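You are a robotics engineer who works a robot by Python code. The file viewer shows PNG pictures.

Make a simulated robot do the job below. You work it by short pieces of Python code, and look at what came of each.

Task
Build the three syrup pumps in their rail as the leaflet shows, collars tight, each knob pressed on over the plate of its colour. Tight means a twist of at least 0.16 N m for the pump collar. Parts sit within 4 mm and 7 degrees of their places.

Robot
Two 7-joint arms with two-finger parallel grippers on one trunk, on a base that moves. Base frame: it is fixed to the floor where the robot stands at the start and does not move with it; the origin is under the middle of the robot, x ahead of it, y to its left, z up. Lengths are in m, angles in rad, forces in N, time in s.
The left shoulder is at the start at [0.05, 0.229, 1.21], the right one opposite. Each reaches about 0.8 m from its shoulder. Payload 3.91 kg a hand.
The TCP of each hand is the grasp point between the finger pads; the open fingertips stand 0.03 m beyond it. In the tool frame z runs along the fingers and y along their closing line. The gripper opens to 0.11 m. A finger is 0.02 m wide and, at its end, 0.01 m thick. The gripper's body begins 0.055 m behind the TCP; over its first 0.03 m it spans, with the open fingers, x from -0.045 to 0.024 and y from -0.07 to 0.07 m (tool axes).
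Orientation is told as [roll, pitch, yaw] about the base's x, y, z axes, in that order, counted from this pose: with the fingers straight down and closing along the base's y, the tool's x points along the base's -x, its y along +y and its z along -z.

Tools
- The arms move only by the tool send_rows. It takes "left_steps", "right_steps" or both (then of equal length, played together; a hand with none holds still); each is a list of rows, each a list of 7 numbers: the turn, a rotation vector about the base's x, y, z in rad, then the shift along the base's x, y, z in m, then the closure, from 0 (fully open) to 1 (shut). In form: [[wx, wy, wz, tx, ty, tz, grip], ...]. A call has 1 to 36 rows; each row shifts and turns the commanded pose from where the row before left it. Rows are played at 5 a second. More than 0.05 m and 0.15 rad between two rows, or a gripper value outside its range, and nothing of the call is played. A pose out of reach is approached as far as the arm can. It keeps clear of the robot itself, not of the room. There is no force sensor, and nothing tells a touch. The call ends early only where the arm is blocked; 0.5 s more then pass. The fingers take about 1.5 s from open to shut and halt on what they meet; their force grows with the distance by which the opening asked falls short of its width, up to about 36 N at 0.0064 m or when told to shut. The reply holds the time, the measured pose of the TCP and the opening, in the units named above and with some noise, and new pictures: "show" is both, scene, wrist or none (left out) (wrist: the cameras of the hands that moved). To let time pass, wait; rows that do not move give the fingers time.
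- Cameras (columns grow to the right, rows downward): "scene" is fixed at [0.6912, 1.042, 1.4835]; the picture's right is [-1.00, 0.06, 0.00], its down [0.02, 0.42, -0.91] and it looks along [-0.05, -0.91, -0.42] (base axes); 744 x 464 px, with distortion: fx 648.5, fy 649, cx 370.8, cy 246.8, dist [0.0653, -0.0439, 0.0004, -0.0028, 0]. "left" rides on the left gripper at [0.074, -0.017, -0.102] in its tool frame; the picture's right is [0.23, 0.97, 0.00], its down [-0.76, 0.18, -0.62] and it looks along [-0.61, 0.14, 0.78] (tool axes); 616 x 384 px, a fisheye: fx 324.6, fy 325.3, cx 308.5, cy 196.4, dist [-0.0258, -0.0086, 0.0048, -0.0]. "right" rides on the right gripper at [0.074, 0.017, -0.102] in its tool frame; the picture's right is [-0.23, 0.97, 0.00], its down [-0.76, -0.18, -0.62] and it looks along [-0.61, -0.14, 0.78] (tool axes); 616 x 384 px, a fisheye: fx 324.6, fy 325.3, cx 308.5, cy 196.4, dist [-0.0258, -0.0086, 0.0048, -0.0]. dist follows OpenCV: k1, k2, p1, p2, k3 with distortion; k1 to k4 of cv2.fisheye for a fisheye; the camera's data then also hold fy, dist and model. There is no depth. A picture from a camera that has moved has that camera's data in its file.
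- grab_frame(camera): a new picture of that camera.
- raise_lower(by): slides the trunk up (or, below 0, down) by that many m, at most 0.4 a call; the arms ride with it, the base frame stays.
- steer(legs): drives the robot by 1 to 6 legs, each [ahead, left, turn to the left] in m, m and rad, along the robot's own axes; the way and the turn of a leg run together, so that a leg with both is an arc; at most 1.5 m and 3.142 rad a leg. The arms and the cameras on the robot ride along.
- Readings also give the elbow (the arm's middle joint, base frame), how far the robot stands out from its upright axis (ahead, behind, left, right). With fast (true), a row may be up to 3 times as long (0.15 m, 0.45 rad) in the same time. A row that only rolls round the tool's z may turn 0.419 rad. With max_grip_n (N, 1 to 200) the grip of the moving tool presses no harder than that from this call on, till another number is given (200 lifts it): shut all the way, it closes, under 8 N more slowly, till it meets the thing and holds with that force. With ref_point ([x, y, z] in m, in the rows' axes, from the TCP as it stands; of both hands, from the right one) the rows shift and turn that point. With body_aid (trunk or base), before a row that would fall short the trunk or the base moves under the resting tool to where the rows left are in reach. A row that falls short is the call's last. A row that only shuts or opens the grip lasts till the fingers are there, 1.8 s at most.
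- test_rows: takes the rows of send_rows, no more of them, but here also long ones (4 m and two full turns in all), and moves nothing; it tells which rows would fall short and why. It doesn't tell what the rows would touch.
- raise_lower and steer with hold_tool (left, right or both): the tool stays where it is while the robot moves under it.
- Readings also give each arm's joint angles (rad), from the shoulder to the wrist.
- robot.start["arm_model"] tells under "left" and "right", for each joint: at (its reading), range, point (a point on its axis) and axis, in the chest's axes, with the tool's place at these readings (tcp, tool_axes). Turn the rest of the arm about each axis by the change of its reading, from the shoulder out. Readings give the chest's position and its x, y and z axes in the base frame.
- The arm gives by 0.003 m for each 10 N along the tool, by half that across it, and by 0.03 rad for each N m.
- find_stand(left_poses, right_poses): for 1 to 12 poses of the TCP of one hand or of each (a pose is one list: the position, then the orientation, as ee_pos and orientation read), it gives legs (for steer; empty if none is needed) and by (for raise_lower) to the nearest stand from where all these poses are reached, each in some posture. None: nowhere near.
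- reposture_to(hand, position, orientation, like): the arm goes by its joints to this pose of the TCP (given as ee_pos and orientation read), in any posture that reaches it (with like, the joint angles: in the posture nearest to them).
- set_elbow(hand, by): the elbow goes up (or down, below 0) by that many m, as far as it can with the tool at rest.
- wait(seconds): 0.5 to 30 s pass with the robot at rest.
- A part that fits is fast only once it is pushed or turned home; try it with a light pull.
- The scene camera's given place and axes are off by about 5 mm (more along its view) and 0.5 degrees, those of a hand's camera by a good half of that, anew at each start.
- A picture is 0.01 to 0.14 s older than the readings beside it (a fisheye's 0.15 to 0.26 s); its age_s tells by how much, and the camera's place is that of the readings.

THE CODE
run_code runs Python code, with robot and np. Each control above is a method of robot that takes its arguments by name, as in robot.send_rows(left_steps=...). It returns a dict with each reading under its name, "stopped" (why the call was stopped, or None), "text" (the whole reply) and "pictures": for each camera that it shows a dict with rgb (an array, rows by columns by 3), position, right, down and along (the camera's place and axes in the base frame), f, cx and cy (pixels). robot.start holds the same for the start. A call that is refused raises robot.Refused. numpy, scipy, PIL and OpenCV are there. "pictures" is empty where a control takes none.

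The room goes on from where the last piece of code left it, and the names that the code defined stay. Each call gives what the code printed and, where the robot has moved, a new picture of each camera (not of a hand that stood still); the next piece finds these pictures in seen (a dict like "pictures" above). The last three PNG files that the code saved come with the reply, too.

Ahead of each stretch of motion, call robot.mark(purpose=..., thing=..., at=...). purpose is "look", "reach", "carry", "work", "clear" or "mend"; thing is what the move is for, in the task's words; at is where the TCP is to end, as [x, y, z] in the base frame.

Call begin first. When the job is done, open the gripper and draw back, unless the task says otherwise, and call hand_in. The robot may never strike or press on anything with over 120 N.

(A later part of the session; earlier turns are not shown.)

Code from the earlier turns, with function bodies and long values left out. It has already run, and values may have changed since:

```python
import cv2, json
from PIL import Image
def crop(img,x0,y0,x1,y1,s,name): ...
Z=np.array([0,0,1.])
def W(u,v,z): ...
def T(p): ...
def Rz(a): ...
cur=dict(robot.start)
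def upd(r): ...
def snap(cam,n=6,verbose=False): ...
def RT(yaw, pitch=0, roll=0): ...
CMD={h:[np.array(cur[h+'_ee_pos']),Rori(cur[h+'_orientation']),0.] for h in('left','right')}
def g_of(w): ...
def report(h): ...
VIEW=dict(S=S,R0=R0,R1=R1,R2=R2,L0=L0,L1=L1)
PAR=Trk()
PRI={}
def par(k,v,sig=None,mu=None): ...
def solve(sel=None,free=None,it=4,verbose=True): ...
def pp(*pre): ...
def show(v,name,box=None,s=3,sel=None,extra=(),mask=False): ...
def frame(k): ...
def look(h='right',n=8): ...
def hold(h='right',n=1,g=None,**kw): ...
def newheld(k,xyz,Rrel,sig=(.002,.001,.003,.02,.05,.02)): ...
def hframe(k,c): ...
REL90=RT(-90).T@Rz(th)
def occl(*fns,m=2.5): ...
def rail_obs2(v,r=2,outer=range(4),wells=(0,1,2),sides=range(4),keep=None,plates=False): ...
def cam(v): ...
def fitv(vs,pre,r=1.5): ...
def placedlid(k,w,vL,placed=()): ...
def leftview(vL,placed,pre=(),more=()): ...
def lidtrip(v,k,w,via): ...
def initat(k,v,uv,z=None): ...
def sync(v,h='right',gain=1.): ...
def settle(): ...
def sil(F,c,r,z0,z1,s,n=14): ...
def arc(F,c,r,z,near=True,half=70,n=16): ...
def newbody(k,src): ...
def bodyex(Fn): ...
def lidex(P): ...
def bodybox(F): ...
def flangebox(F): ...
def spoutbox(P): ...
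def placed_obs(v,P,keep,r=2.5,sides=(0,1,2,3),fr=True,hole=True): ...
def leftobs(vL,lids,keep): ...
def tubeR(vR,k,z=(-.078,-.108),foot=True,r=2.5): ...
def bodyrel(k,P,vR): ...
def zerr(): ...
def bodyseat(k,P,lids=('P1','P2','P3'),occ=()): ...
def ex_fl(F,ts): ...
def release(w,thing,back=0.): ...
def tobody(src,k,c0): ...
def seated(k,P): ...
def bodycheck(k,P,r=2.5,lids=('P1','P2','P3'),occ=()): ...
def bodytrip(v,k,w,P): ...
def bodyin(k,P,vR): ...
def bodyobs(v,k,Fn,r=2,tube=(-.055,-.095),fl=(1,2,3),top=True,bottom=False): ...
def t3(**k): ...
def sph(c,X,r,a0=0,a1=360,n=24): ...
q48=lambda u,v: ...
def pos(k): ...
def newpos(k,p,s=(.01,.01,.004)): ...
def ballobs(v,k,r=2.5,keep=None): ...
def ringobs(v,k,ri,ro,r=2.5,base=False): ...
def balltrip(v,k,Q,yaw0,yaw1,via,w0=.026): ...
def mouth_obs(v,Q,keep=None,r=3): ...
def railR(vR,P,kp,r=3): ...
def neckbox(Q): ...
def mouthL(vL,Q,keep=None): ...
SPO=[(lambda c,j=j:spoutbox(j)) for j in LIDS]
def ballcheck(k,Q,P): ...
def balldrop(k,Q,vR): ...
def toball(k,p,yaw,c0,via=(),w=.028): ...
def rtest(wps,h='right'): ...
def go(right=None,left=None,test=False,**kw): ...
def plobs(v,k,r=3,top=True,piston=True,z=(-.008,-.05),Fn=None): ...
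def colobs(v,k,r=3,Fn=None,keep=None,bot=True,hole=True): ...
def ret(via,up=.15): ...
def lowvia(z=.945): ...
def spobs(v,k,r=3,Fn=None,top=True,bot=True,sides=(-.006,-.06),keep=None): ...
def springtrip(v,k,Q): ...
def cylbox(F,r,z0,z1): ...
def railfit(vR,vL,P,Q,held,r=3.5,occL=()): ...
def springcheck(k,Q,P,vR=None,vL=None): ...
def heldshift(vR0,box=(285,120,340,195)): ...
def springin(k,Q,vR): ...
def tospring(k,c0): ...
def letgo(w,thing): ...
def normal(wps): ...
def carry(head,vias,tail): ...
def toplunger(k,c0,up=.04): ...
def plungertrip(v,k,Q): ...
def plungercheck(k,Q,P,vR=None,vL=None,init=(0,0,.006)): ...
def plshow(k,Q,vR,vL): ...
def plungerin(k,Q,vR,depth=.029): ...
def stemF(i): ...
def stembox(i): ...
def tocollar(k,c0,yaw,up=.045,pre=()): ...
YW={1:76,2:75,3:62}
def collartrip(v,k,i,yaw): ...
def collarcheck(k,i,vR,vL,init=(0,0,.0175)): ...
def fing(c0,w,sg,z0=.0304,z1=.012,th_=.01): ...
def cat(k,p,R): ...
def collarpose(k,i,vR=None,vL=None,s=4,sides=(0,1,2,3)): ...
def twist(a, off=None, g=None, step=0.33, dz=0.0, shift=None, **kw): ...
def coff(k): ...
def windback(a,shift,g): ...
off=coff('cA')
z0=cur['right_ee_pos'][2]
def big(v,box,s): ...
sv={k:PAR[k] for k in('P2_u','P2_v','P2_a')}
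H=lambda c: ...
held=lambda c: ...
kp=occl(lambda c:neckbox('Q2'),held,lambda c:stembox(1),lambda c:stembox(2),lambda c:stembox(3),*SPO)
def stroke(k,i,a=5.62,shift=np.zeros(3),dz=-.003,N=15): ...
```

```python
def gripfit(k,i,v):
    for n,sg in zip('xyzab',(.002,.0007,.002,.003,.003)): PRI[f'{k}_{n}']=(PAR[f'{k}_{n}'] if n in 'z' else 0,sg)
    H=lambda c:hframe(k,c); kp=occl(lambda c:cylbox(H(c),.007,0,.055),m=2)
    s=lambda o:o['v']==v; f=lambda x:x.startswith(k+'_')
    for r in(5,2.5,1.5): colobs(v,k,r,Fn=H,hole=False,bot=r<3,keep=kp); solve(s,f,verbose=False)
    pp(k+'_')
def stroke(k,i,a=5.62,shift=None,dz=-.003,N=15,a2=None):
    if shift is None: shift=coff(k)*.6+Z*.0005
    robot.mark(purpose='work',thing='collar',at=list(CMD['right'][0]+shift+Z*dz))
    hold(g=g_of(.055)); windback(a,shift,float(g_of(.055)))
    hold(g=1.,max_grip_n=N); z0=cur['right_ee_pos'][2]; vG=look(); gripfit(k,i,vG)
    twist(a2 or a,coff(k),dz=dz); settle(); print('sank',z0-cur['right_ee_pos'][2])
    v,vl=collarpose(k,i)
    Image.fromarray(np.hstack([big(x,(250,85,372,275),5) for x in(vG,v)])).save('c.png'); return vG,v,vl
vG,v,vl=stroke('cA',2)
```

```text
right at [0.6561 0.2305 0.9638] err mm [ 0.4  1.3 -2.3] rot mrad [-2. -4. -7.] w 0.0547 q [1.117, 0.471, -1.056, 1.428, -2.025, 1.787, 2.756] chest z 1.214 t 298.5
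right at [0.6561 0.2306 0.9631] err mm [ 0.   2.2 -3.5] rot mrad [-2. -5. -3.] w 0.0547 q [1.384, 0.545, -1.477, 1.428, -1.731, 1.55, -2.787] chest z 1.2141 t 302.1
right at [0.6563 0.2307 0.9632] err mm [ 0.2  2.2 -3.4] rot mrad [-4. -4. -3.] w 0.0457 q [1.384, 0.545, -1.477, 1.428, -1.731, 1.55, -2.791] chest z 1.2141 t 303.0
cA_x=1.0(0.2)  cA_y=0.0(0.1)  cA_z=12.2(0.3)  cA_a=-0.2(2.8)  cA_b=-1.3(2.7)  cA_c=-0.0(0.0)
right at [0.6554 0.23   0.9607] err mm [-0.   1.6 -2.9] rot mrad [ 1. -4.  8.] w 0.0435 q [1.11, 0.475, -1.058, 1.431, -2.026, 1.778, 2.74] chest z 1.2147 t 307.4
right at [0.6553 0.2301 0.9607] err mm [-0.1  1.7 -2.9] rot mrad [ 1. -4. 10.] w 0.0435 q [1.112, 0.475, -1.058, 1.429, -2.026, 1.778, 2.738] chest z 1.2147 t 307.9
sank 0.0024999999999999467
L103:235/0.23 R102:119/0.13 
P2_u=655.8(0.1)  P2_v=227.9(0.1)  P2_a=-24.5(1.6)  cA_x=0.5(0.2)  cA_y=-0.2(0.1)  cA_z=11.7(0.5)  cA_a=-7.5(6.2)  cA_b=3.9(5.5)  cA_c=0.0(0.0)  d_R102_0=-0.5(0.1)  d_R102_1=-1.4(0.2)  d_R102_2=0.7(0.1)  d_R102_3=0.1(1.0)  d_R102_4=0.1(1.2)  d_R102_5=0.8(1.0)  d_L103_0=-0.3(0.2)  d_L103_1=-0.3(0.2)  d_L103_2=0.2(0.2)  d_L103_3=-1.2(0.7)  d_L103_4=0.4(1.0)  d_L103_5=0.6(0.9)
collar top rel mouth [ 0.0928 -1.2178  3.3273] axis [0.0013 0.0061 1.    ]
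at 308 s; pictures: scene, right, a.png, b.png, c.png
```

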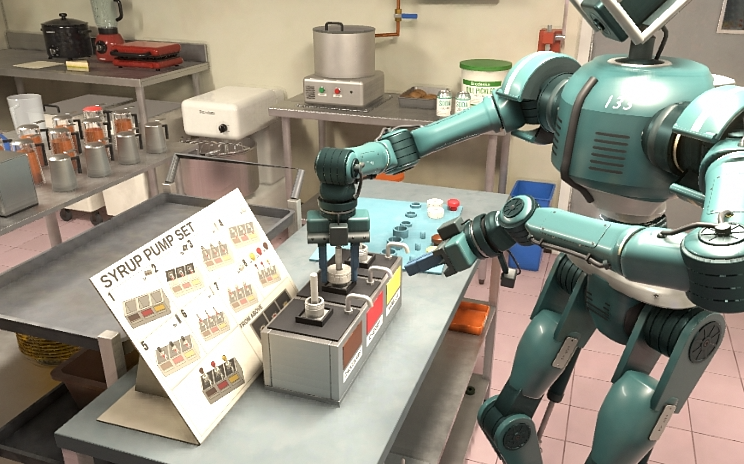

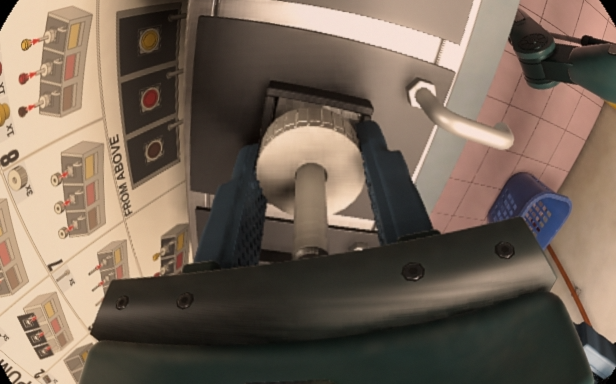

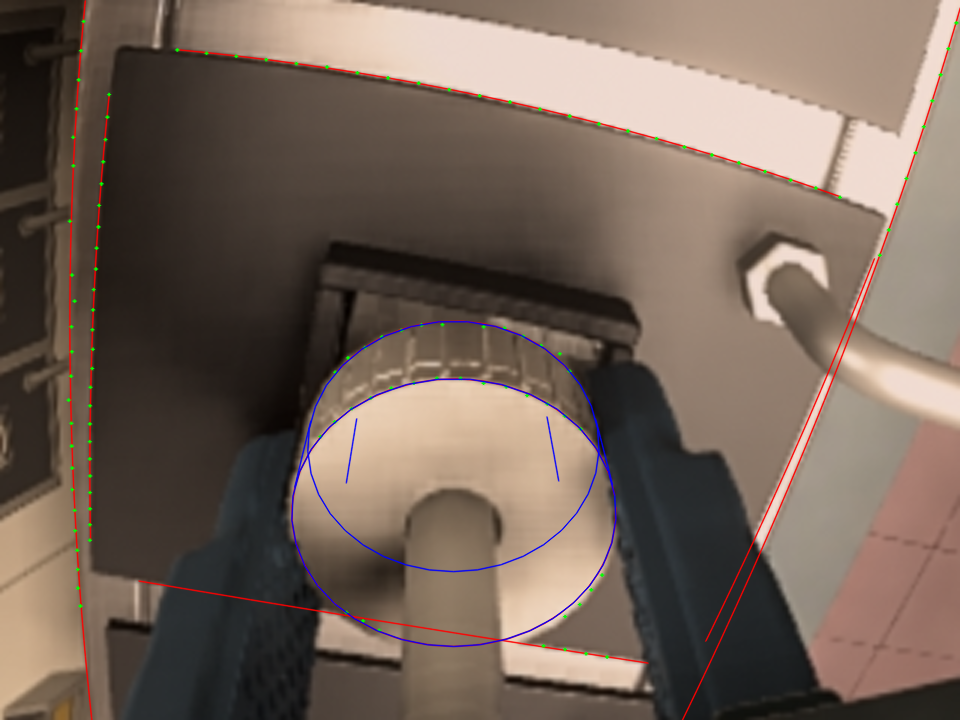

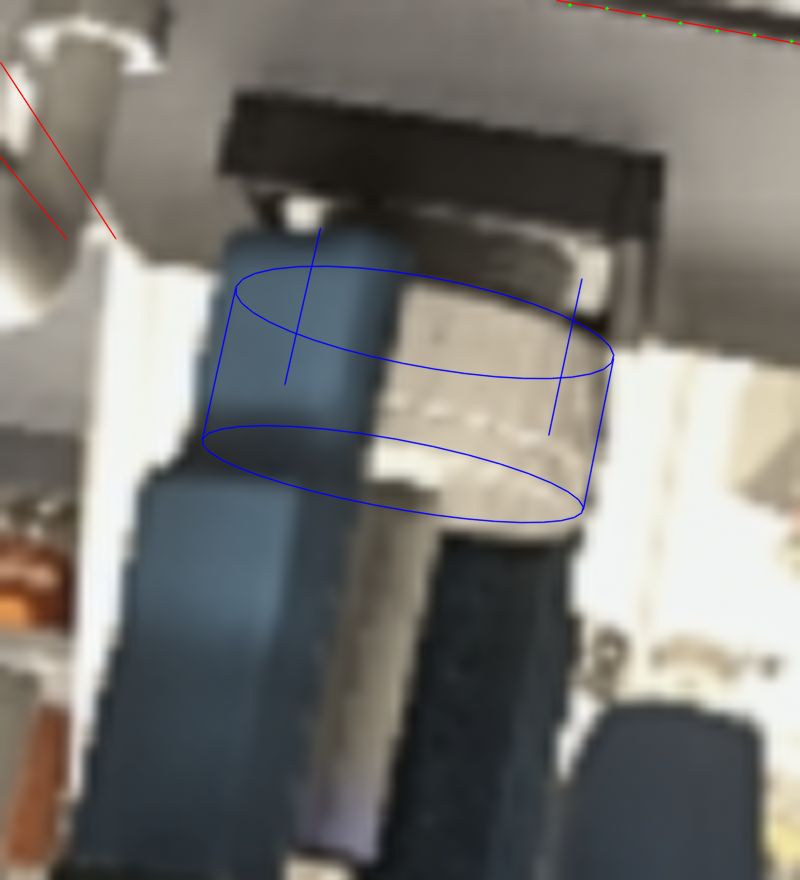

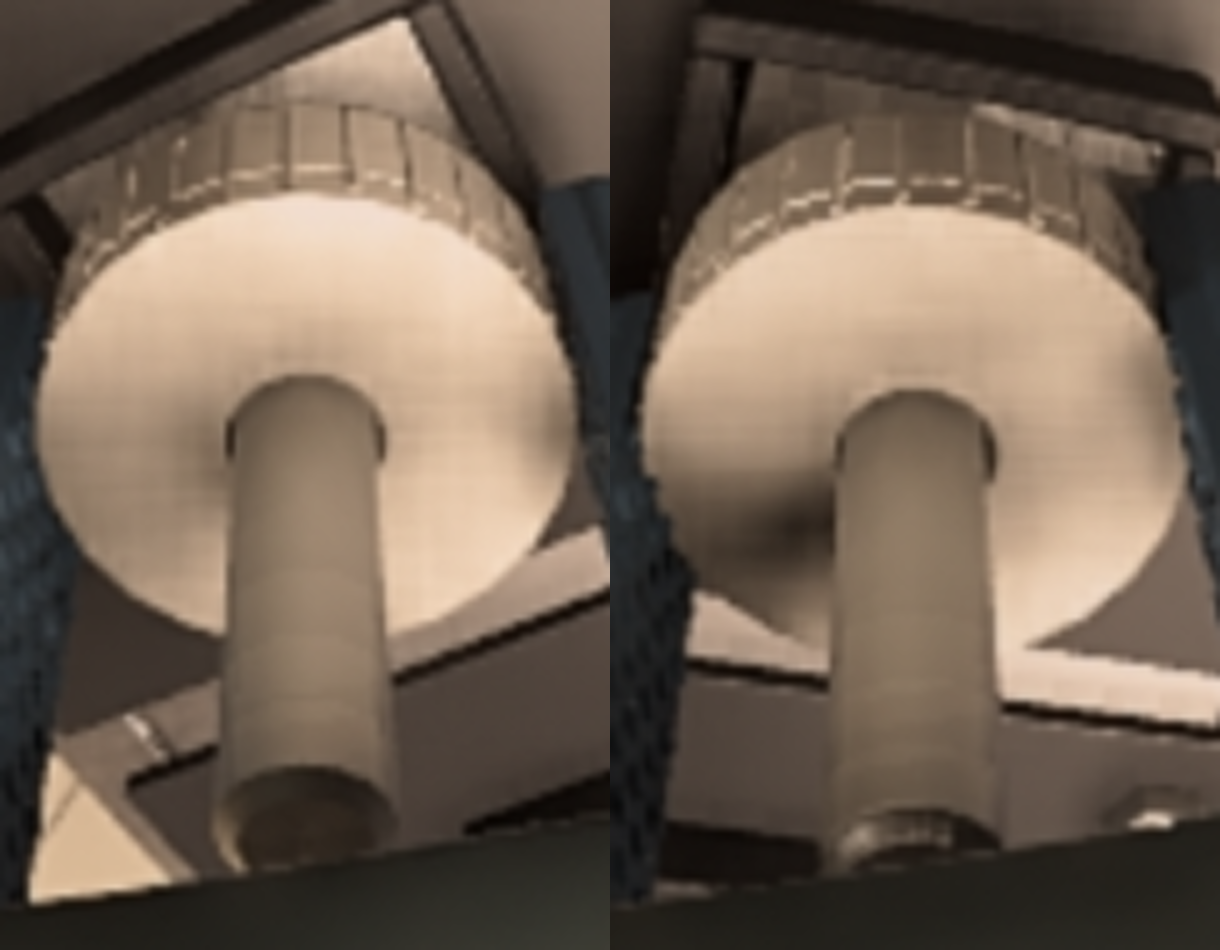

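```python
def yawnow(): 
    x=T(CMD['right'][1][:,0]); return np.degrees(np.arctan2(-x[1],-x[0]))
def leave(i,thing,w,y0,y1,p,hover,wg):
    c0=release(w,thing); robot.mark(purpose='reach',thing=p[0],at=list(p[1])); p=p[1]
    f=lambda t:RT(y0+(y1-y0)*t)
    top=np.r_[c0[:2],1.052]
    wp=[(c0+Z*.025,f(.04),None,.015,.005),(top,f(.2),None,.03,.02),(W(.657,.05 if i>1 else .02,1.05),f((0,.35,.45,.55)[i]),None,.045,.04),(W(.66,-.13,1.0),f(.7),g_of(wg),.045,.05),(hover+Z*.055,f(1),None,.045,.03),(hover,None,None,.02)]
    go(right=wp); settle()
def lookcollar(k):
    p=pos(k); vR=look(); k2=k+'n'; newpos(k2,T(p),(.005,.005,.0005))
    colobs(vR,k2,6,bot=False,hole=False); fitv([vR],[k2+'_'],2.5); colobs(vR,k2,2); fitv([vR],[k2+'_'])
    show(vR,'a.png',(200,20,420,220),4); return vR,k2
y0=yawnow()-360; print(y0)
leave(2,'collar',.056,y0,-90,('collar',pos('col2')+Z*.016),pos('col2')+Z*.047,.06)
vR,k2=lookcollar('col2'); vL=look('left'); crop(VIEW[vL]['rgb'],120,20,440,190,4,'b.png')
```

```text
-247.00228086352263
right at [0.6555 0.23   0.9607] err mm [ 0.1  1.5 -2.9] rot mrad [-1. -5. -5.] w 0.0555 q [1.11, 0.473, -1.058, 1.429, -2.028, 1.778, 2.754] chest z 1.2147 t 308.5
right at [ 0.6458 -0.4748  0.8579] err mm [-0.   1.3 -4.5] rot mrad [ 3. -0. -8.] w 0.0595 q [1.365, 2.253, -2.115, 1.6, -1.424, 0.867, -1.531] chest z 1.214 t 314.2
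right at [ 0.6453 -0.4743  0.8592] err mm [-0.4  1.8 -3.2] rot mrad [ 1. -0. -8.] w 0.0595 q [1.363, 2.255, -2.114, 1.602, -1.426, 0.869, -1.529] chest z 1.2142 t 314.7
R104:46/0.18 
d_R104_0=-0.0(0.8)  d_R104_1=-0.1(0.8)  d_R104_2=-0.5(0.5)  d_R104_3=0.0(1.2)  d_R104_4=-0.0(1.2)  d_R104_5=-0.0(1.2)  col2n_u=645.6(0.8)  col2n_v=-473.2(0.8)  col2n_z=815.6(0.4)  col2n_a=0.0(0.0)
R104:77/0.26 
d_R104_0=-0.0(0.8)  d_R104_1=-0.1(0.8)  d_R104_2=-0.0(0.5)  d_R104_3=0.2(1.2)  d_R104_4=-0.2(1.2)  d_R104_5=-0.0(1.2)  col2n_u=645.5(0.8)  col2n_v=-473.8(0.8)  col2n_z=815.4(0.4)  col2n_a=0.0(0.0)
at 315 s; pictures: scene, right, a.png, b.png
```

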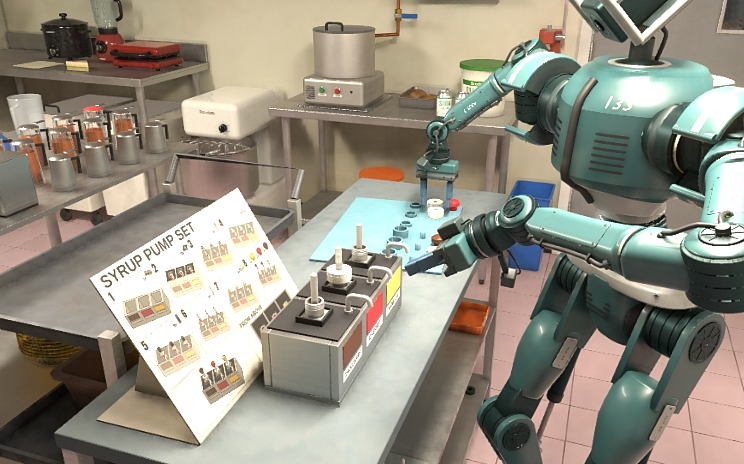

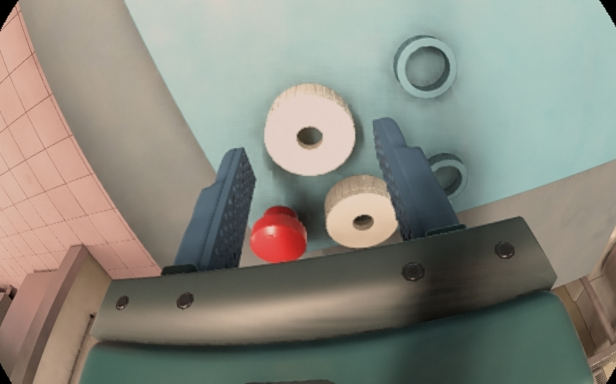

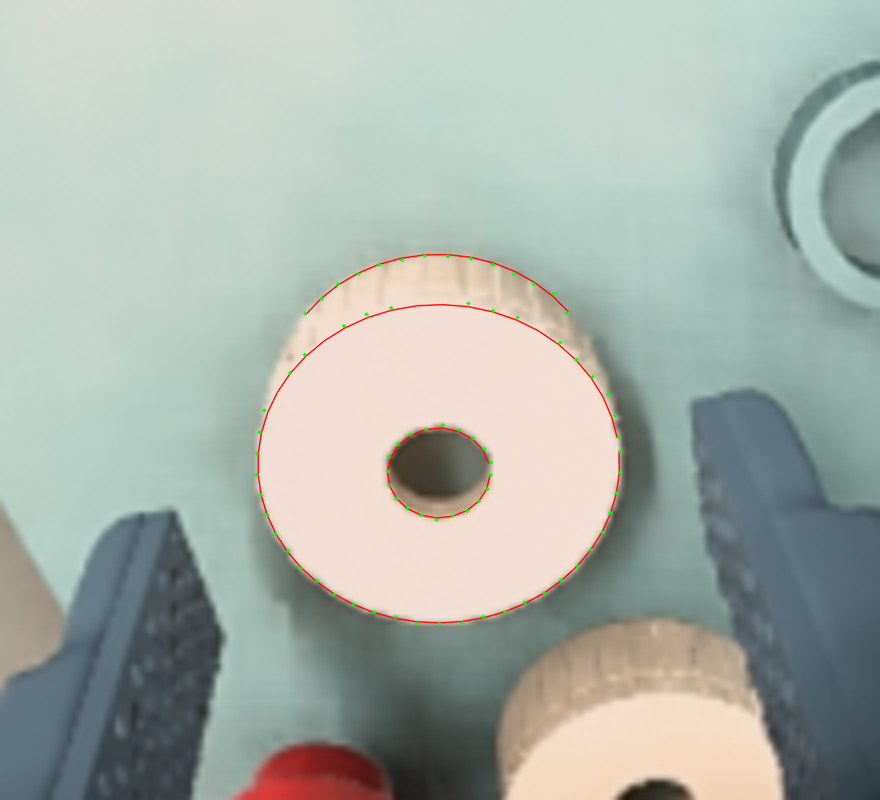

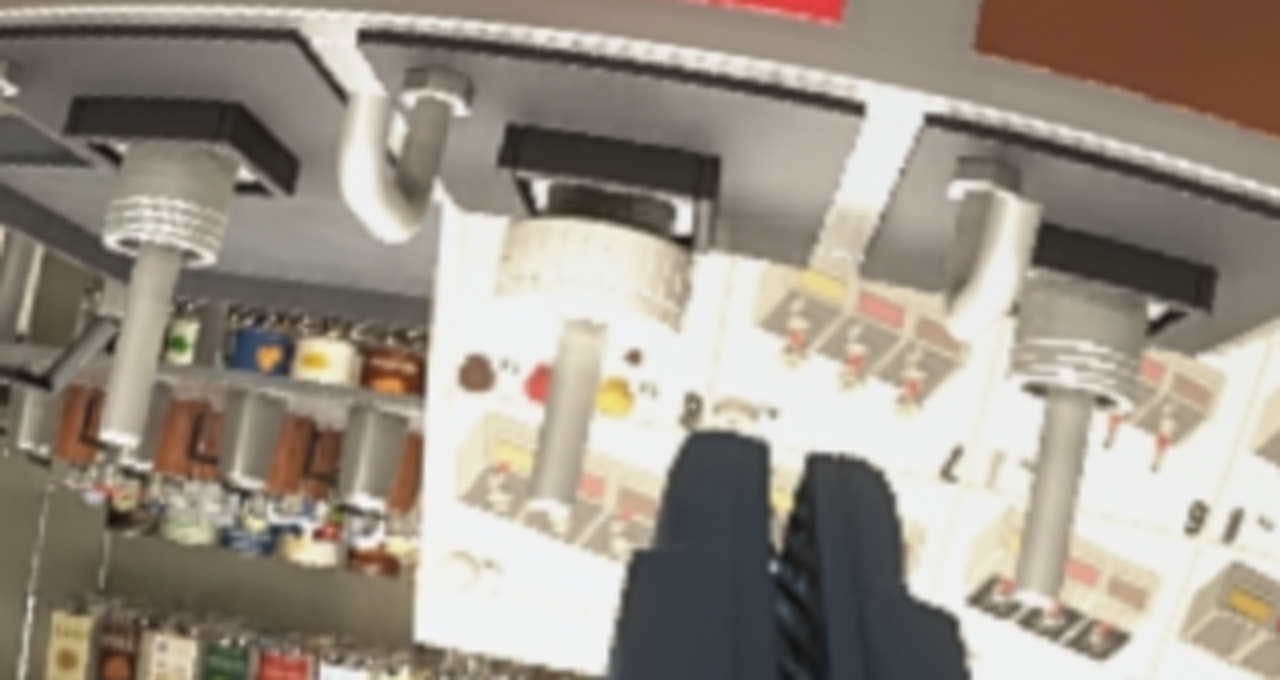

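```python
collartrip(vR,k2,3,-90)
vR=look(); vL=look('left'); collarcheck('cB',3,vR,vL,init=(0,0,.016))
```

```text
right at [ 0.645  -0.4733  0.8299] err mm [-0.5  0.5 -1.3] rot mrad [ 1.  2. -1.] w 0.0585 q [1.415, 2.203, -2.225, 1.552, -1.422, 0.799, -1.536] chest z 1.2142 t 315.9
right at [ 0.645  -0.473   0.8298] err mm [-0.5  0.8 -1.4] rot mrad [ 1.  2. -1.] w 0.0454 q [1.415, 2.203, -2.225, 1.553, -1.422, 0.798, -1.534] chest z 1.2142 t 317.2
path 0
right at [0.6544 0.346  1.0391] err mm [ 1.3  0.3 -3.1] rot mrad [-5. -2. -3.] w 0.0454 q [1.536, 0.094, -1.384, 0.764, -1.73, 1.677, -2.784] chest z 1.2082 t 323.6
right at [0.6546 0.3458 1.0391] err mm [ 1.5  0.2 -3.1] rot mrad [-5. -2. -3.] w 0.0454 q [1.536, 0.094, -1.382, 0.764, -1.73, 1.677, -2.784] chest z 1.2082 t 324.1
L107:235/0.22 R106:158/0.13 
P3_u=654.8(0.1)  P3_v=345.2(0.1)  d_R106_0=-0.9(0.2)  d_R106_1=-0.0(0.2)  d_R106_2=1.1(0.2)  d_R106_3=0.1(1.1)  d_R106_4=0.2(1.2)  d_R106_5=0.3(0.9)  d_L107_0=-0.6(0.2)  d_L107_1=0.4(0.2)  d_L107_2=1.3(0.2)  d_L107_3=-0.8(0.7)  d_L107_4=-0.2(1.0)  d_L107_5=1.0(0.9)  cB_x=-0.9(0.4)  cB_y=0.0(0.1)  cB_z=14.5(0.7)  cB_a=0.5(6.4)  cB_b=-0.3(11.6)  cB_c=-0.0(0.0)
L107:273/0.22 R106:184/0.13 
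P3_u=654.8(0.1)  P3_v=345.2(0.1)  Q3_u=653.9(0.5)  Q3_v=344.9(0.2)  St3_u=653.2(0.7)  St3_v=345.4(0.2)  d_R106_0=-0.9(0.2)  d_R106_1=0.0(0.2)  d_R106_2=1.2(0.2)  d_R106_3=0.0(1.1)  d_R106_4=0.2(1.2)  d_R106_5=0.1(0.9)  d_L107_0=-0.7(0.2)  d_L107_1=0.4(0.2)  d_L107_2=1.3(0.2)  d_L107_3=-0.8(0.7)  d_L107_4=-0.2(1.0)  d_L107_5=1.1(0.9)  cB_x=-1.4(0.1)  cB_y=-0.1(0.1)  cB_z=15.2(0.3)  cB_a=0.5(5.9)  cB_b=-12.2(5.3)  cB_c=-0.0(0.0)
collar top rel stem top [ 1.9089  1.6999 27.8985] rel mouth [ 1.1716  2.2013 79.7821] axis [-0.008  -0.0051  1.    ]
at 324 s; pictures: scene, right, a.png, b.png
```

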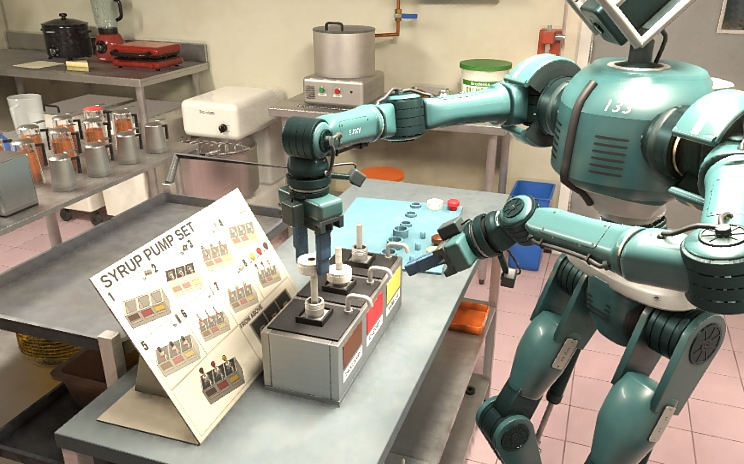

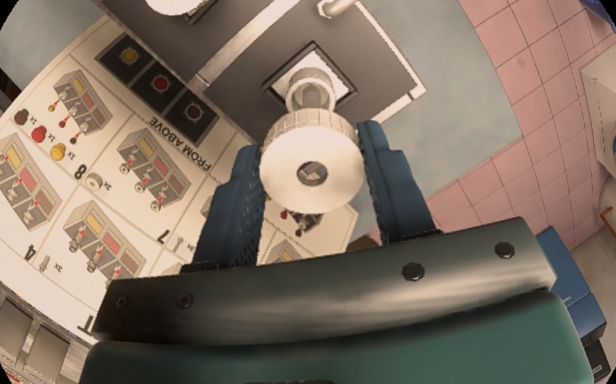

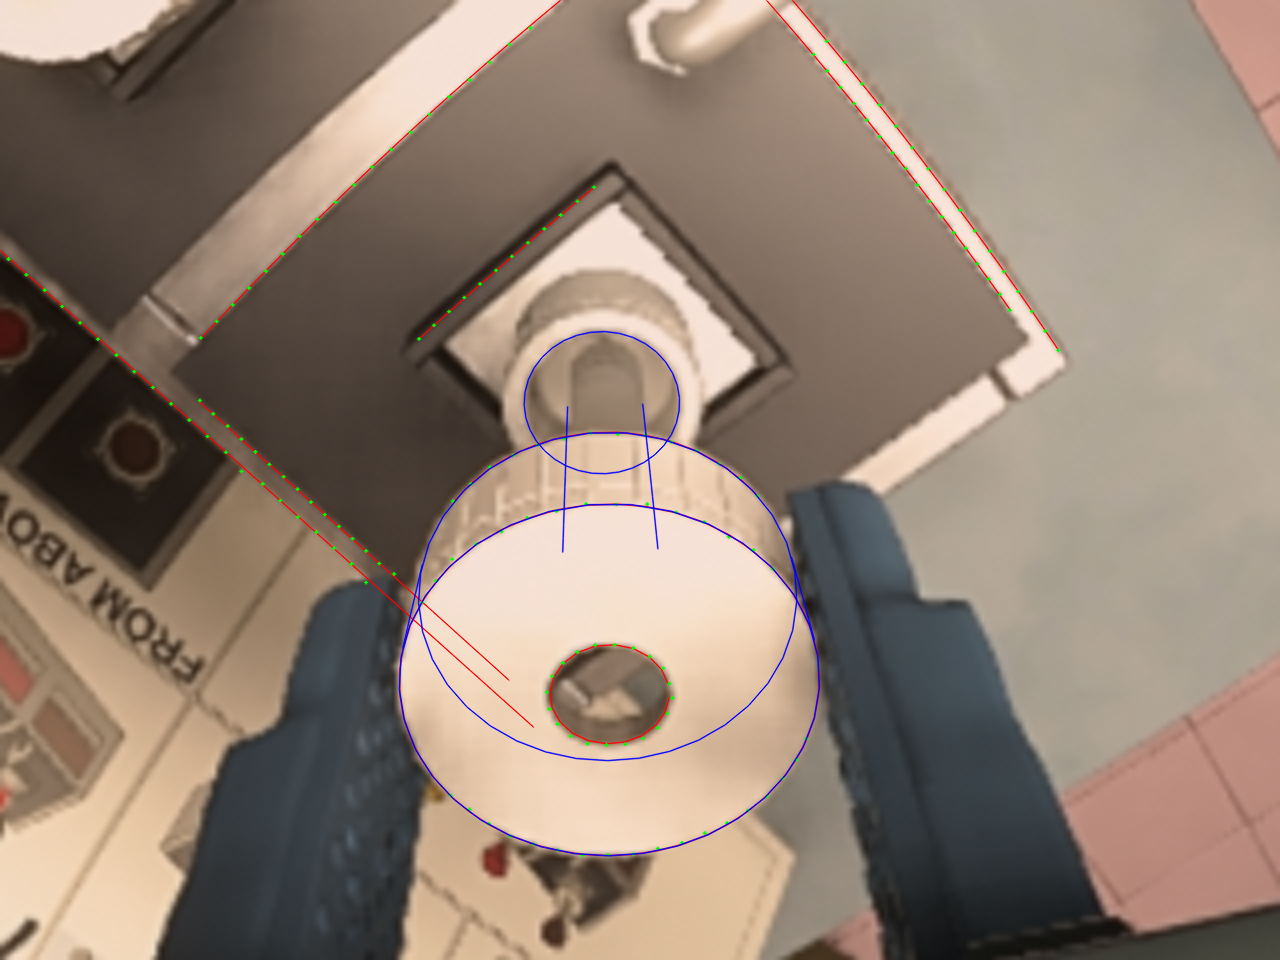

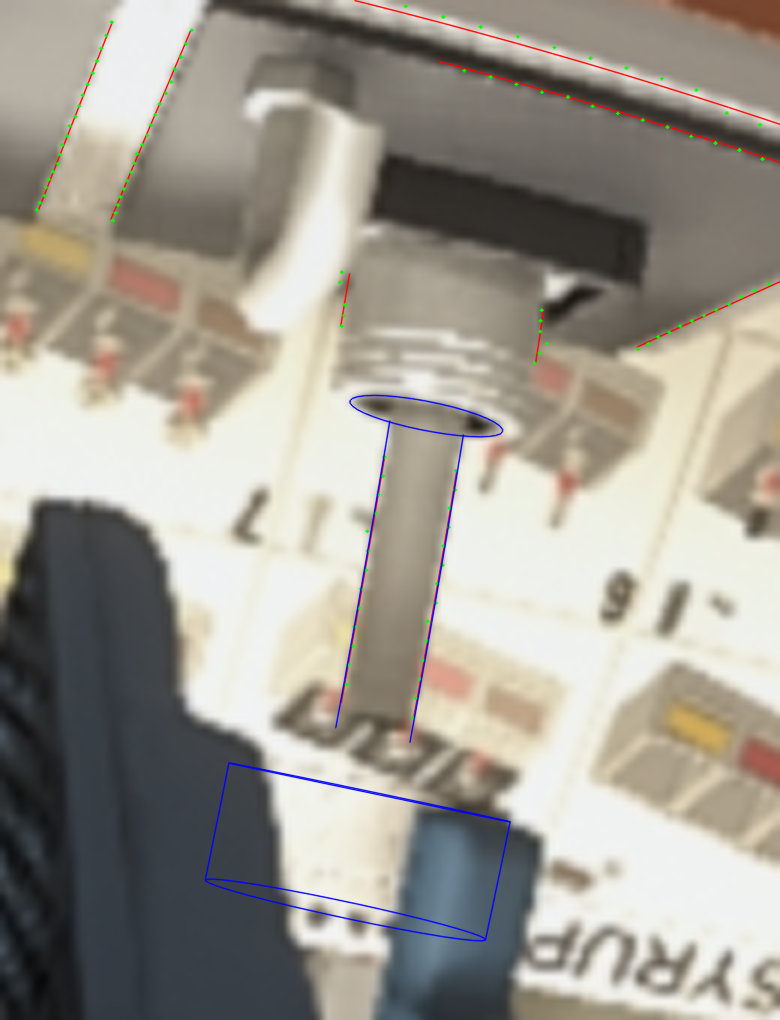

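```python
def collarthread(k,i,vR):
    sync(vR,gain=.9); R=RT(YW[i]); top=stemF(i)[0]
    robot.mark(purpose='carry',thing='collar',at=list(frame(f'Q{i}')[0]+Z*.03))
    go(right=[(cat(k,top+Z*.018,R),R,None,.007),(cat(k,top+Z*.006,R),None,None,.007),(cat(k,top-Z*.010,R),None,None,.004)])
    c=snap('right',4); crop(c['rgb'],220,50,400,230,4,'a.png')
collarthread('cB',3,vR)
```

```text
right at [0.6511 0.3446 1.0017] err mm [-1.4  0.4 -1.2] rot mrad [ 2.  2. -1.] w 0.0454 q [1.473, 0.115, -1.401, 0.81, -1.747, 1.613, -2.763] chest z 1.2082 t 326.4
at 326 s; pictures: scene, right, a.png
```

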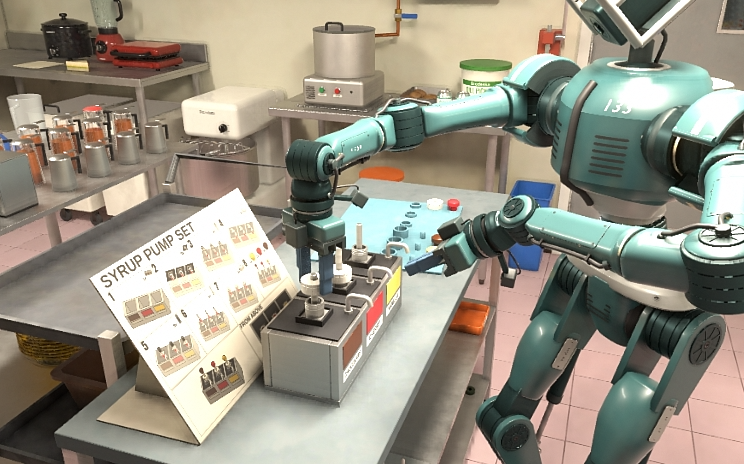

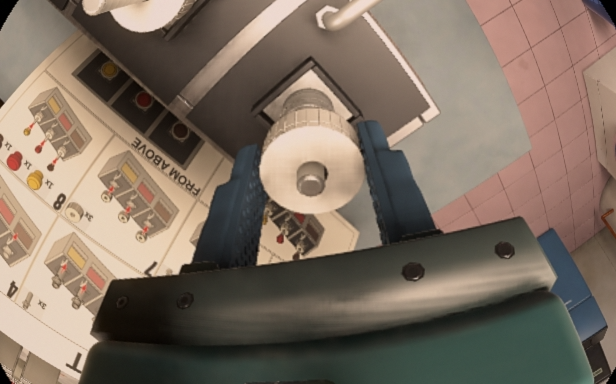

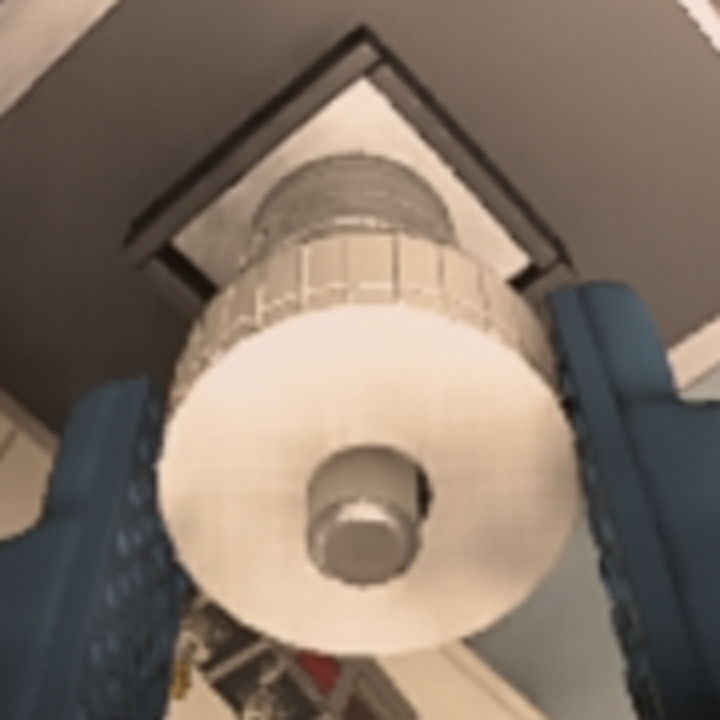

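```python
def collarseat(k,i,gain=.7):
    settle(); v,vl=collarpose(k,i); sync(v,gain=gain); R=RT(YW[i]); q=frame(f'Q{i}')[0]
    go(right=[(cat(k,q+Z*.024,R),R,None,.006),(cat(k,q+Z*.0115,R),None,None,.003)]); settle()
    return collarpose(k,i)
v,vl=collarseat('cB',3)
```

```text
right at [0.6511 0.3445 1.0015] err mm [-1.4  0.3 -1.4] rot mrad [ 4.  1. -1.] w 0.0454 q [1.473, 0.117, -1.401, 0.81, -1.747, 1.613, -2.763] chest z 1.2082 t 326.9
L109:235/0.23 R108:150/0.13 
P3_u=654.8(0.1)  P3_v=345.3(0.1)  P3_a=4.3(1.6)  cB_x=-1.5(0.1)  cB_y=-0.1(0.1)  cB_z=15.3(0.3)  cB_a=-0.1(6.2)  cB_b=-14.0(6.6)  cB_c=-0.0(0.0)  d_R108_0=-0.5(0.1)  d_R108_1=-0.5(0.2)  d_R108_2=2.2(0.1)  d_R108_3=0.2(1.0)  d_R108_4=0.3(1.2)  d_R108_5=0.2(0.9)  d_L109_0=-0.6(0.2)  d_L109_1=0.5(0.2)  d_L109_2=1.2(0.2)  d_L109_3=-0.9(0.7)  d_L109_4=-0.3(1.0)  d_L109_5=1.1(0.9)
collar top rel mouth [-1.8622  0.4048 42.2989] axis [-0.005  -0.0167  0.9998]
right at [0.6519 0.3449 0.9746] err mm [-1.2  1.3  2. ] rot mrad [ 0. -4.  3.] w 0.0454 q [1.433, 0.106, -1.422, 0.784, -1.765, 1.566, -2.782] chest z 1.2083 t 329.0
right at [0.6519 0.3449 0.9746] err mm [-1.2  1.3  2. ] rot mrad [ 2. -5.  3.] w 0.0454 q [1.433, 0.106, -1.422, 0.784, -1.765, 1.566, -2.782] chest z 1.2083 t 329.5
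L111:236/0.23 R110:144/0.13 
P3_u=654.7(0.1)  P3_v=345.3(0.1)  P3_a=3.1(1.5)  cB_x=-1.5(0.1)  cB_y=-0.1(0.1)  cB_z=15.3(0.3)  cB_a=-0.0(6.0)  cB_b=-11.8(5.5)  cB_c=0.0(0.0)  d_R110_0=-0.3(0.1)  d_R110_1=-0.9(0.1)  d_R110_2=0.9(0.1)  d_R110_3=0.1(1.0)  d_R110_4=0.4(1.1)  d_R110_5=0.2(0.9)  d_L111_0=-0.6(0.2)  d_L111_1=0.6(0.2)  d_L111_2=1.2(0.2)  d_L111_3=-1.0(0.7)  d_L111_4=-0.2(1.0)  d_L111_5=1.5(0.9)
collar top rel mouth [-0.2873  0.4678 14.4732] axis [-0.0089 -0.0115  0.9999]
at 330 s; pictures: scene, right, a.png, b.png
```

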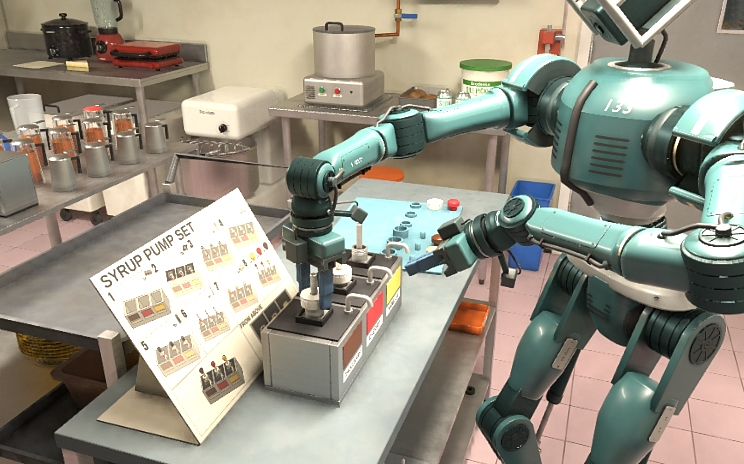

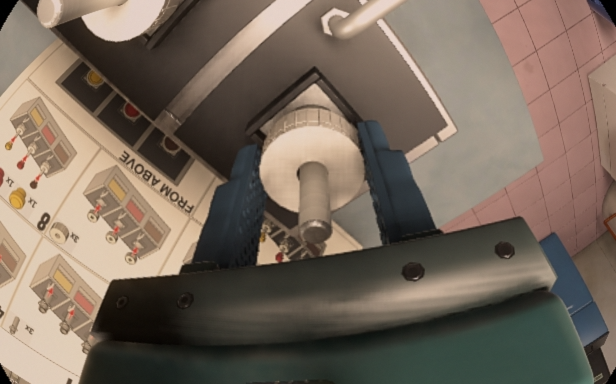

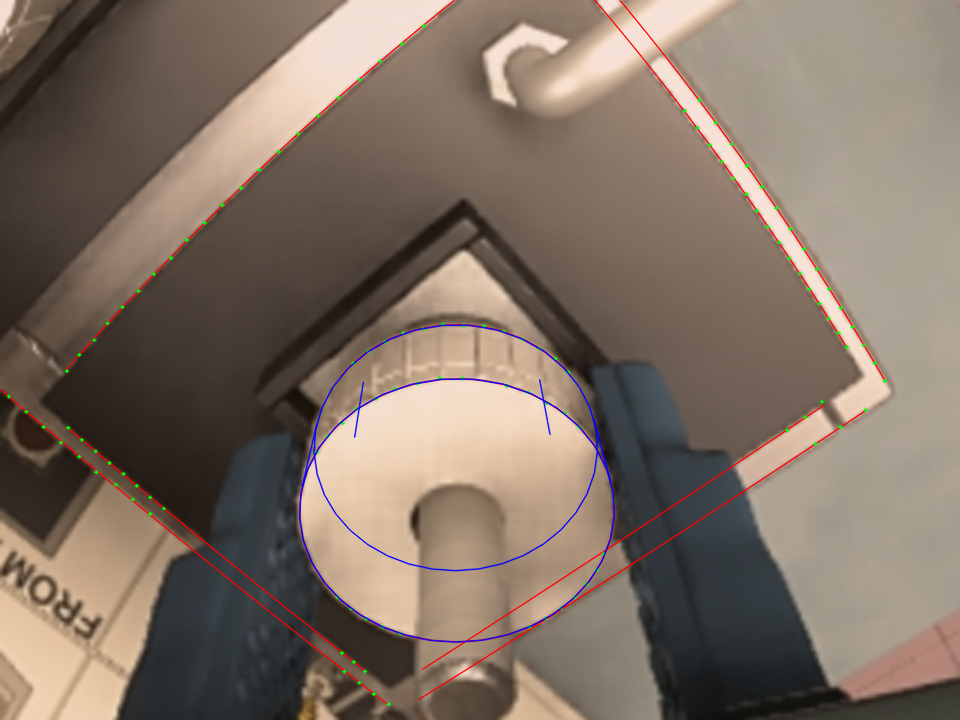

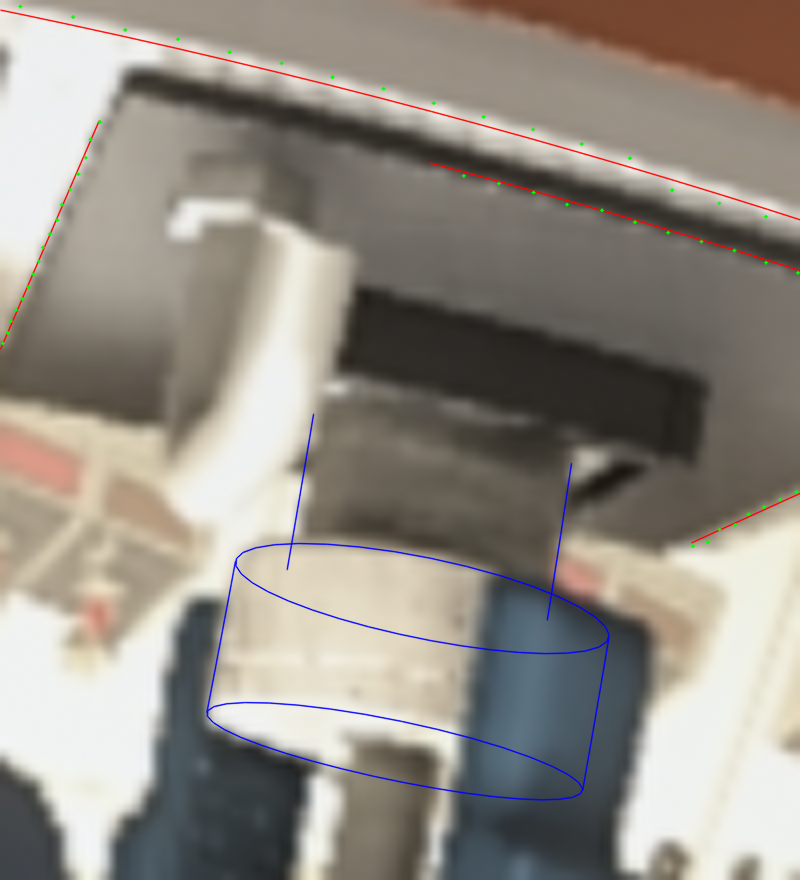

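```python
robot.mark(purpose='work',thing='collar',at=list(CMD['right'][0]-Z*.001))
twist(5.62,coff('cB'),dz=-.001); settle(); v,vl=collarpose('cB',3)
```

```text
right at [0.6549 0.3443 0.9722] err mm [0.8 0.9 0.6] rot mrad [ 1. -6.  4.] w 0.0454 q [1.306, 0.068, -1.103, 0.778, -2.082, 1.679, 2.787] chest z 1.212 t 333.7
right at [0.6549 0.3443 0.9722] err mm [0.8 0.9 0.6] rot mrad [ 1. -6.  4.] w 0.0454 q [1.306, 0.068, -1.101, 0.778, -2.082, 1.677, 2.787] chest z 1.2121 t 334.2
L113:235/0.23 R112:121/0.17 
P3_u=654.7(0.1)  P3_v=345.2(0.1)  P3_a=1.8(1.8)  cB_x=-1.3(0.2)  cB_y=-0.1(0.1)  cB_z=15.0(0.4)  cB_a=-2.1(6.2)  cB_b=-9.9(5.4)  cB_c=-0.0(0.0)  d_R112_0=-1.3(0.1)  d_R112_1=-0.9(0.2)  d_R112_2=0.8(0.1)  d_R112_3=-0.6(1.1)  d_R112_4=0.2(1.2)  d_R112_5=0.0(1.0)  d_L113_0=-0.5(0.2)  d_L113_1=0.6(0.2)  d_L113_2=1.1(0.2)  d_L113_3=-1.0(0.7)  d_L113_4=-0.1(1.0)  d_L113_5=1.1(0.9)
collar top rel mouth [ 0.2829 -0.0996 12.3482] axis [-0.0019 -0.0093  1.    ]
at 334 s; pictures: scene, right, a.png, b.png
```

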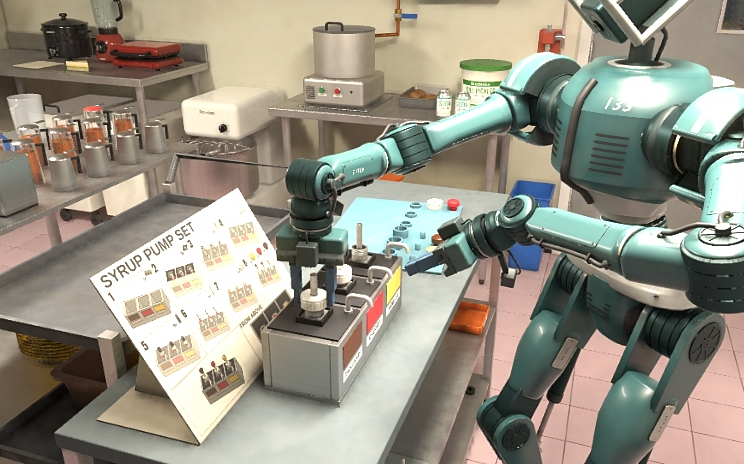

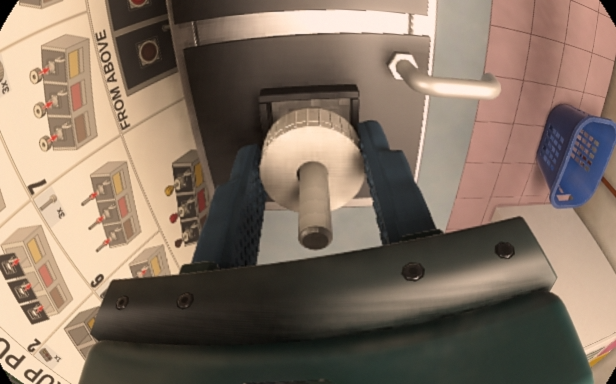

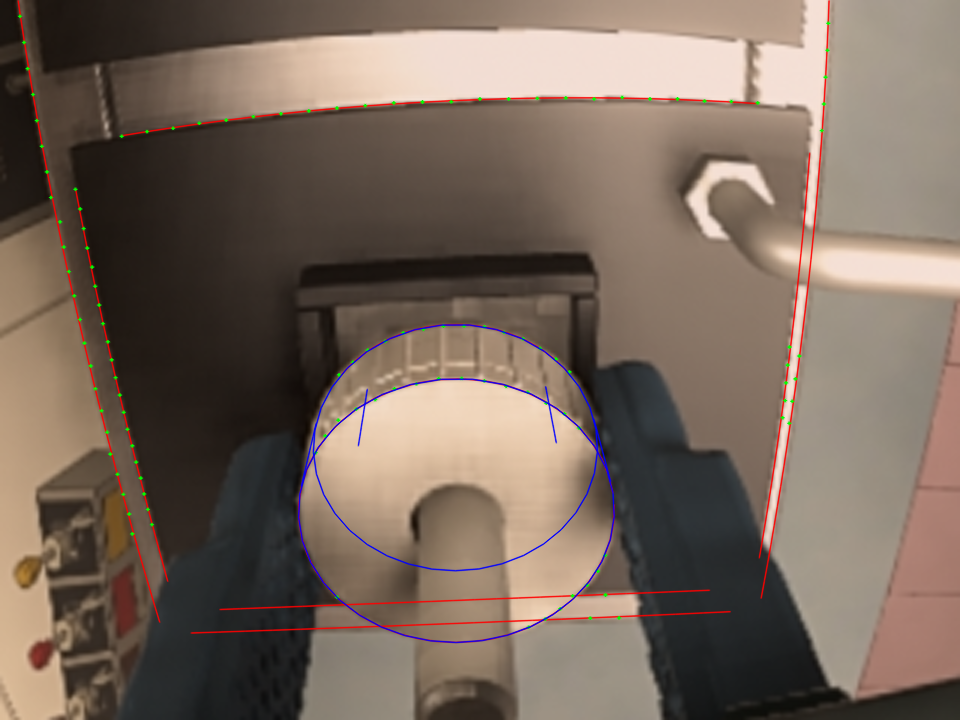

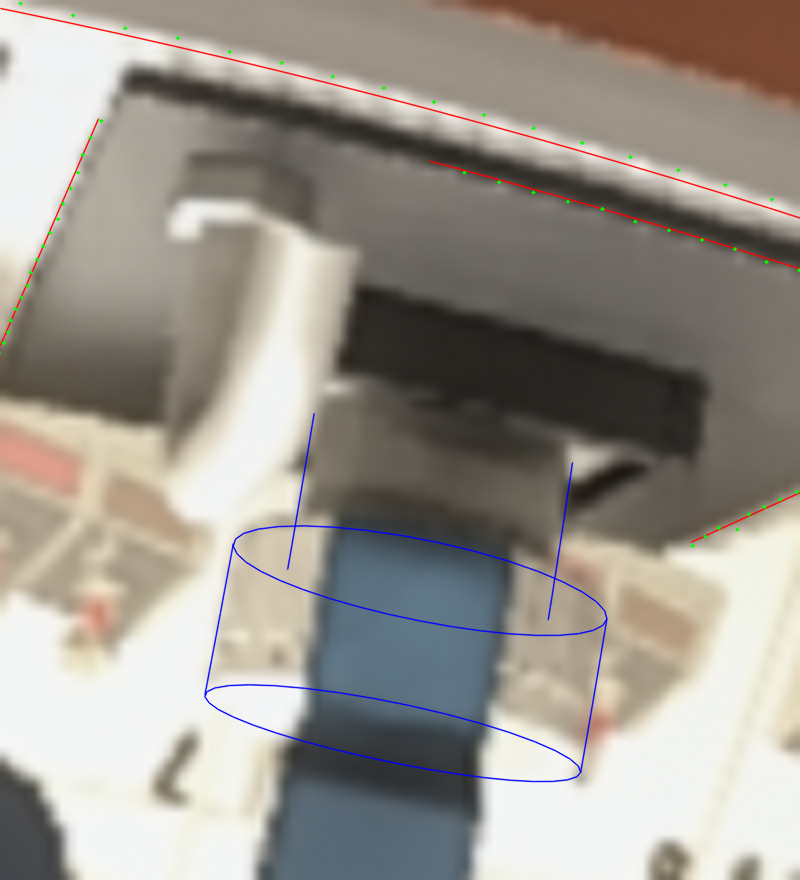

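```python
vG,v,vl=stroke('cB',3,shift=coff('cB')*.9+Z*.001)
assert abs(PAR['P3_a'])<.018
vG,v,vl=stroke('cB',3)
```

```text
right at [0.6533 0.3443 0.9723] err mm [-0.9  0.9  0.7] rot mrad [ 1. -4.  4.] w 0.055 q [1.306, 0.065, -1.103, 0.773, -2.082, 1.676, 2.787] chest z 1.212 t 334.7
right at [0.6537 0.3453 0.9708] err mm [-0.4  0.7 -1.8] rot mrad [6. 1. 8.] w 0.055 q [1.445, 0.106, -1.457, 0.777, -1.728, 1.548, -2.787] chest z 1.2075 t 338.3
right at [0.654  0.3452 0.9707] err mm [-0.1  0.6 -1.9] rot mrad [ 4.  0. -1.] w 0.044 q [1.445, 0.106, -1.456, 0.775, -1.728, 1.548, -2.784] chest z 1.2075 t 339.4
cB_x=-0.3(0.2)  cB_y=-0.1(0.1)  cB_z=14.7(0.3)  cB_a=0.9(2.9)  cB_b=-1.3(2.7)  cB_c=0.0(0.0)
right at [0.6546 0.3454 0.969 ] err mm [ 0.4  0.9 -0.6] rot mrad [ 1. -4. -6.] w 0.044 q [1.311, 0.063, -1.114, 0.764, -2.072, 1.67, 2.794] chest z 1.2101 t 343.6
right at [0.6546 0.3455 0.969 ] err mm [ 0.4  1.  -0.6] rot mrad [ 1. -4. -6.] w 0.044 q [1.311, 0.063, -1.114, 0.764, -2.072, 1.67, 2.794] chest z 1.2101 t 344.1
sank 0.0017000000000000348
L116:236/0.24 R115:122/0.14 
P3_u=654.9(0.1)  P3_v=344.9(0.1)  P3_a=-4.9(1.7)  cB_x=-0.1(0.2)  cB_y=-0.1(0.1)  cB_z=14.5(0.4)  cB_a=3.0(6.2)  cB_b=-6.7(5.2)  cB_c=0.0(0.0)  d_R115_0=-0.8(0.1)  d_R115_1=-1.2(0.2)  d_R115_2=0.8(0.1)  d_R115_3=-0.7(1.0)  d_R115_4=0.3(1.2)  d_R115_5=-0.1(1.0)  d_L116_0=-0.7(0.2)  d_L116_1=0.5(0.2)  d_L116_2=1.2(0.2)  d_L116_3=-0.9(0.7)  d_L116_4=-0.1(1.0)  d_L116_5=0.9(0.9)
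collar top rel mouth [ 0.6667 -0.1705  9.6819] axis [-0.0064 -0.0073  1.    ]
right at [0.6534 0.3464 0.9681] err mm [-0.9  1.9 -1.5] rot mrad [ 2. -5.  2.] w 0.0552 q [1.307, 0.063, -1.115, 0.768, -2.072, 1.669, 2.791] chest z 1.2101 t 344.6
right at [0.6545 0.3452 0.968 ] err mm [ 0.2  0.5 -2.1] rot mrad [-4.  0.  3.] w 0.0552 q [1.436, 0.096, -1.45, 0.754, -1.742, 1.548, -2.794] chest z 1.2095 t 348.3
right at [0.6536 0.3443 0.9689] err mm [-0.7 -0.3 -1.2] rot mrad [-4.  2.  3.] w 0.0423 q [1.436, 0.098, -1.45, 0.759, -1.74, 1.55, -2.793] chest z 1.2095 t 349.4
cB_x=-0.6(0.2)  cB_y=0.0(0.1)  cB_z=14.1(0.3)  cB_a=0.3(2.9)  cB_b=-2.5(2.7)  cB_c=0.0(0.0)
right at [0.6556 0.3449 0.9657] err mm [ 1.   0.3 -1.4] rot mrad [-1. -7. -3.] w 0.0422 q [1.312, 0.07, -1.134, 0.771, -2.056, 1.66, 2.798] chest z 1.21 t 353.7
right at [0.6556 0.3449 0.9656] err mm [ 1.   0.3 -1.5] rot mrad [-1. -7. -4.] w 0.0422 q [1.312, 0.07, -1.134, 0.77, -2.056, 1.66, 2.798] chest z 1.21 t 354.2
sank 0.0032999999999999696
L119:235/0.22 R118:121/0.14 
P3_u=655.1(0.1)  P3_v=345.1(0.1)  P3_a=-8.5(1.7)  cB_x=-0.3(0.2)  cB_y=-0.1(0.1)  cB_z=13.8(0.4)  cB_a=-0.6(6.2)  cB_b=-8.6(5.0)  cB_c=-0.0(0.0)  d_R118_0=-0.6(0.1)  d_R118_1=0.5(0.1)  d_R118_2=1.1(0.1)  d_R118_3=-0.2(1.0)  d_R118_4=0.4(1.2)  d_R118_5=-0.1(1.0)  d_L119_0=-0.6(0.2)  d_L119_1=0.5(0.2)  d_L119_2=1.2(0.2)  d_L119_3=-1.0(0.7)  d_L119_4=0.1(1.0)  d_L119_5=0.8(0.9)
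collar top rel mouth [ 0.8777 -0.1353  7.2363] axis [-0.0053 -0.0079  1.    ]
at 354 s; pictures: scene, right, a.png, b.png, c.png
```

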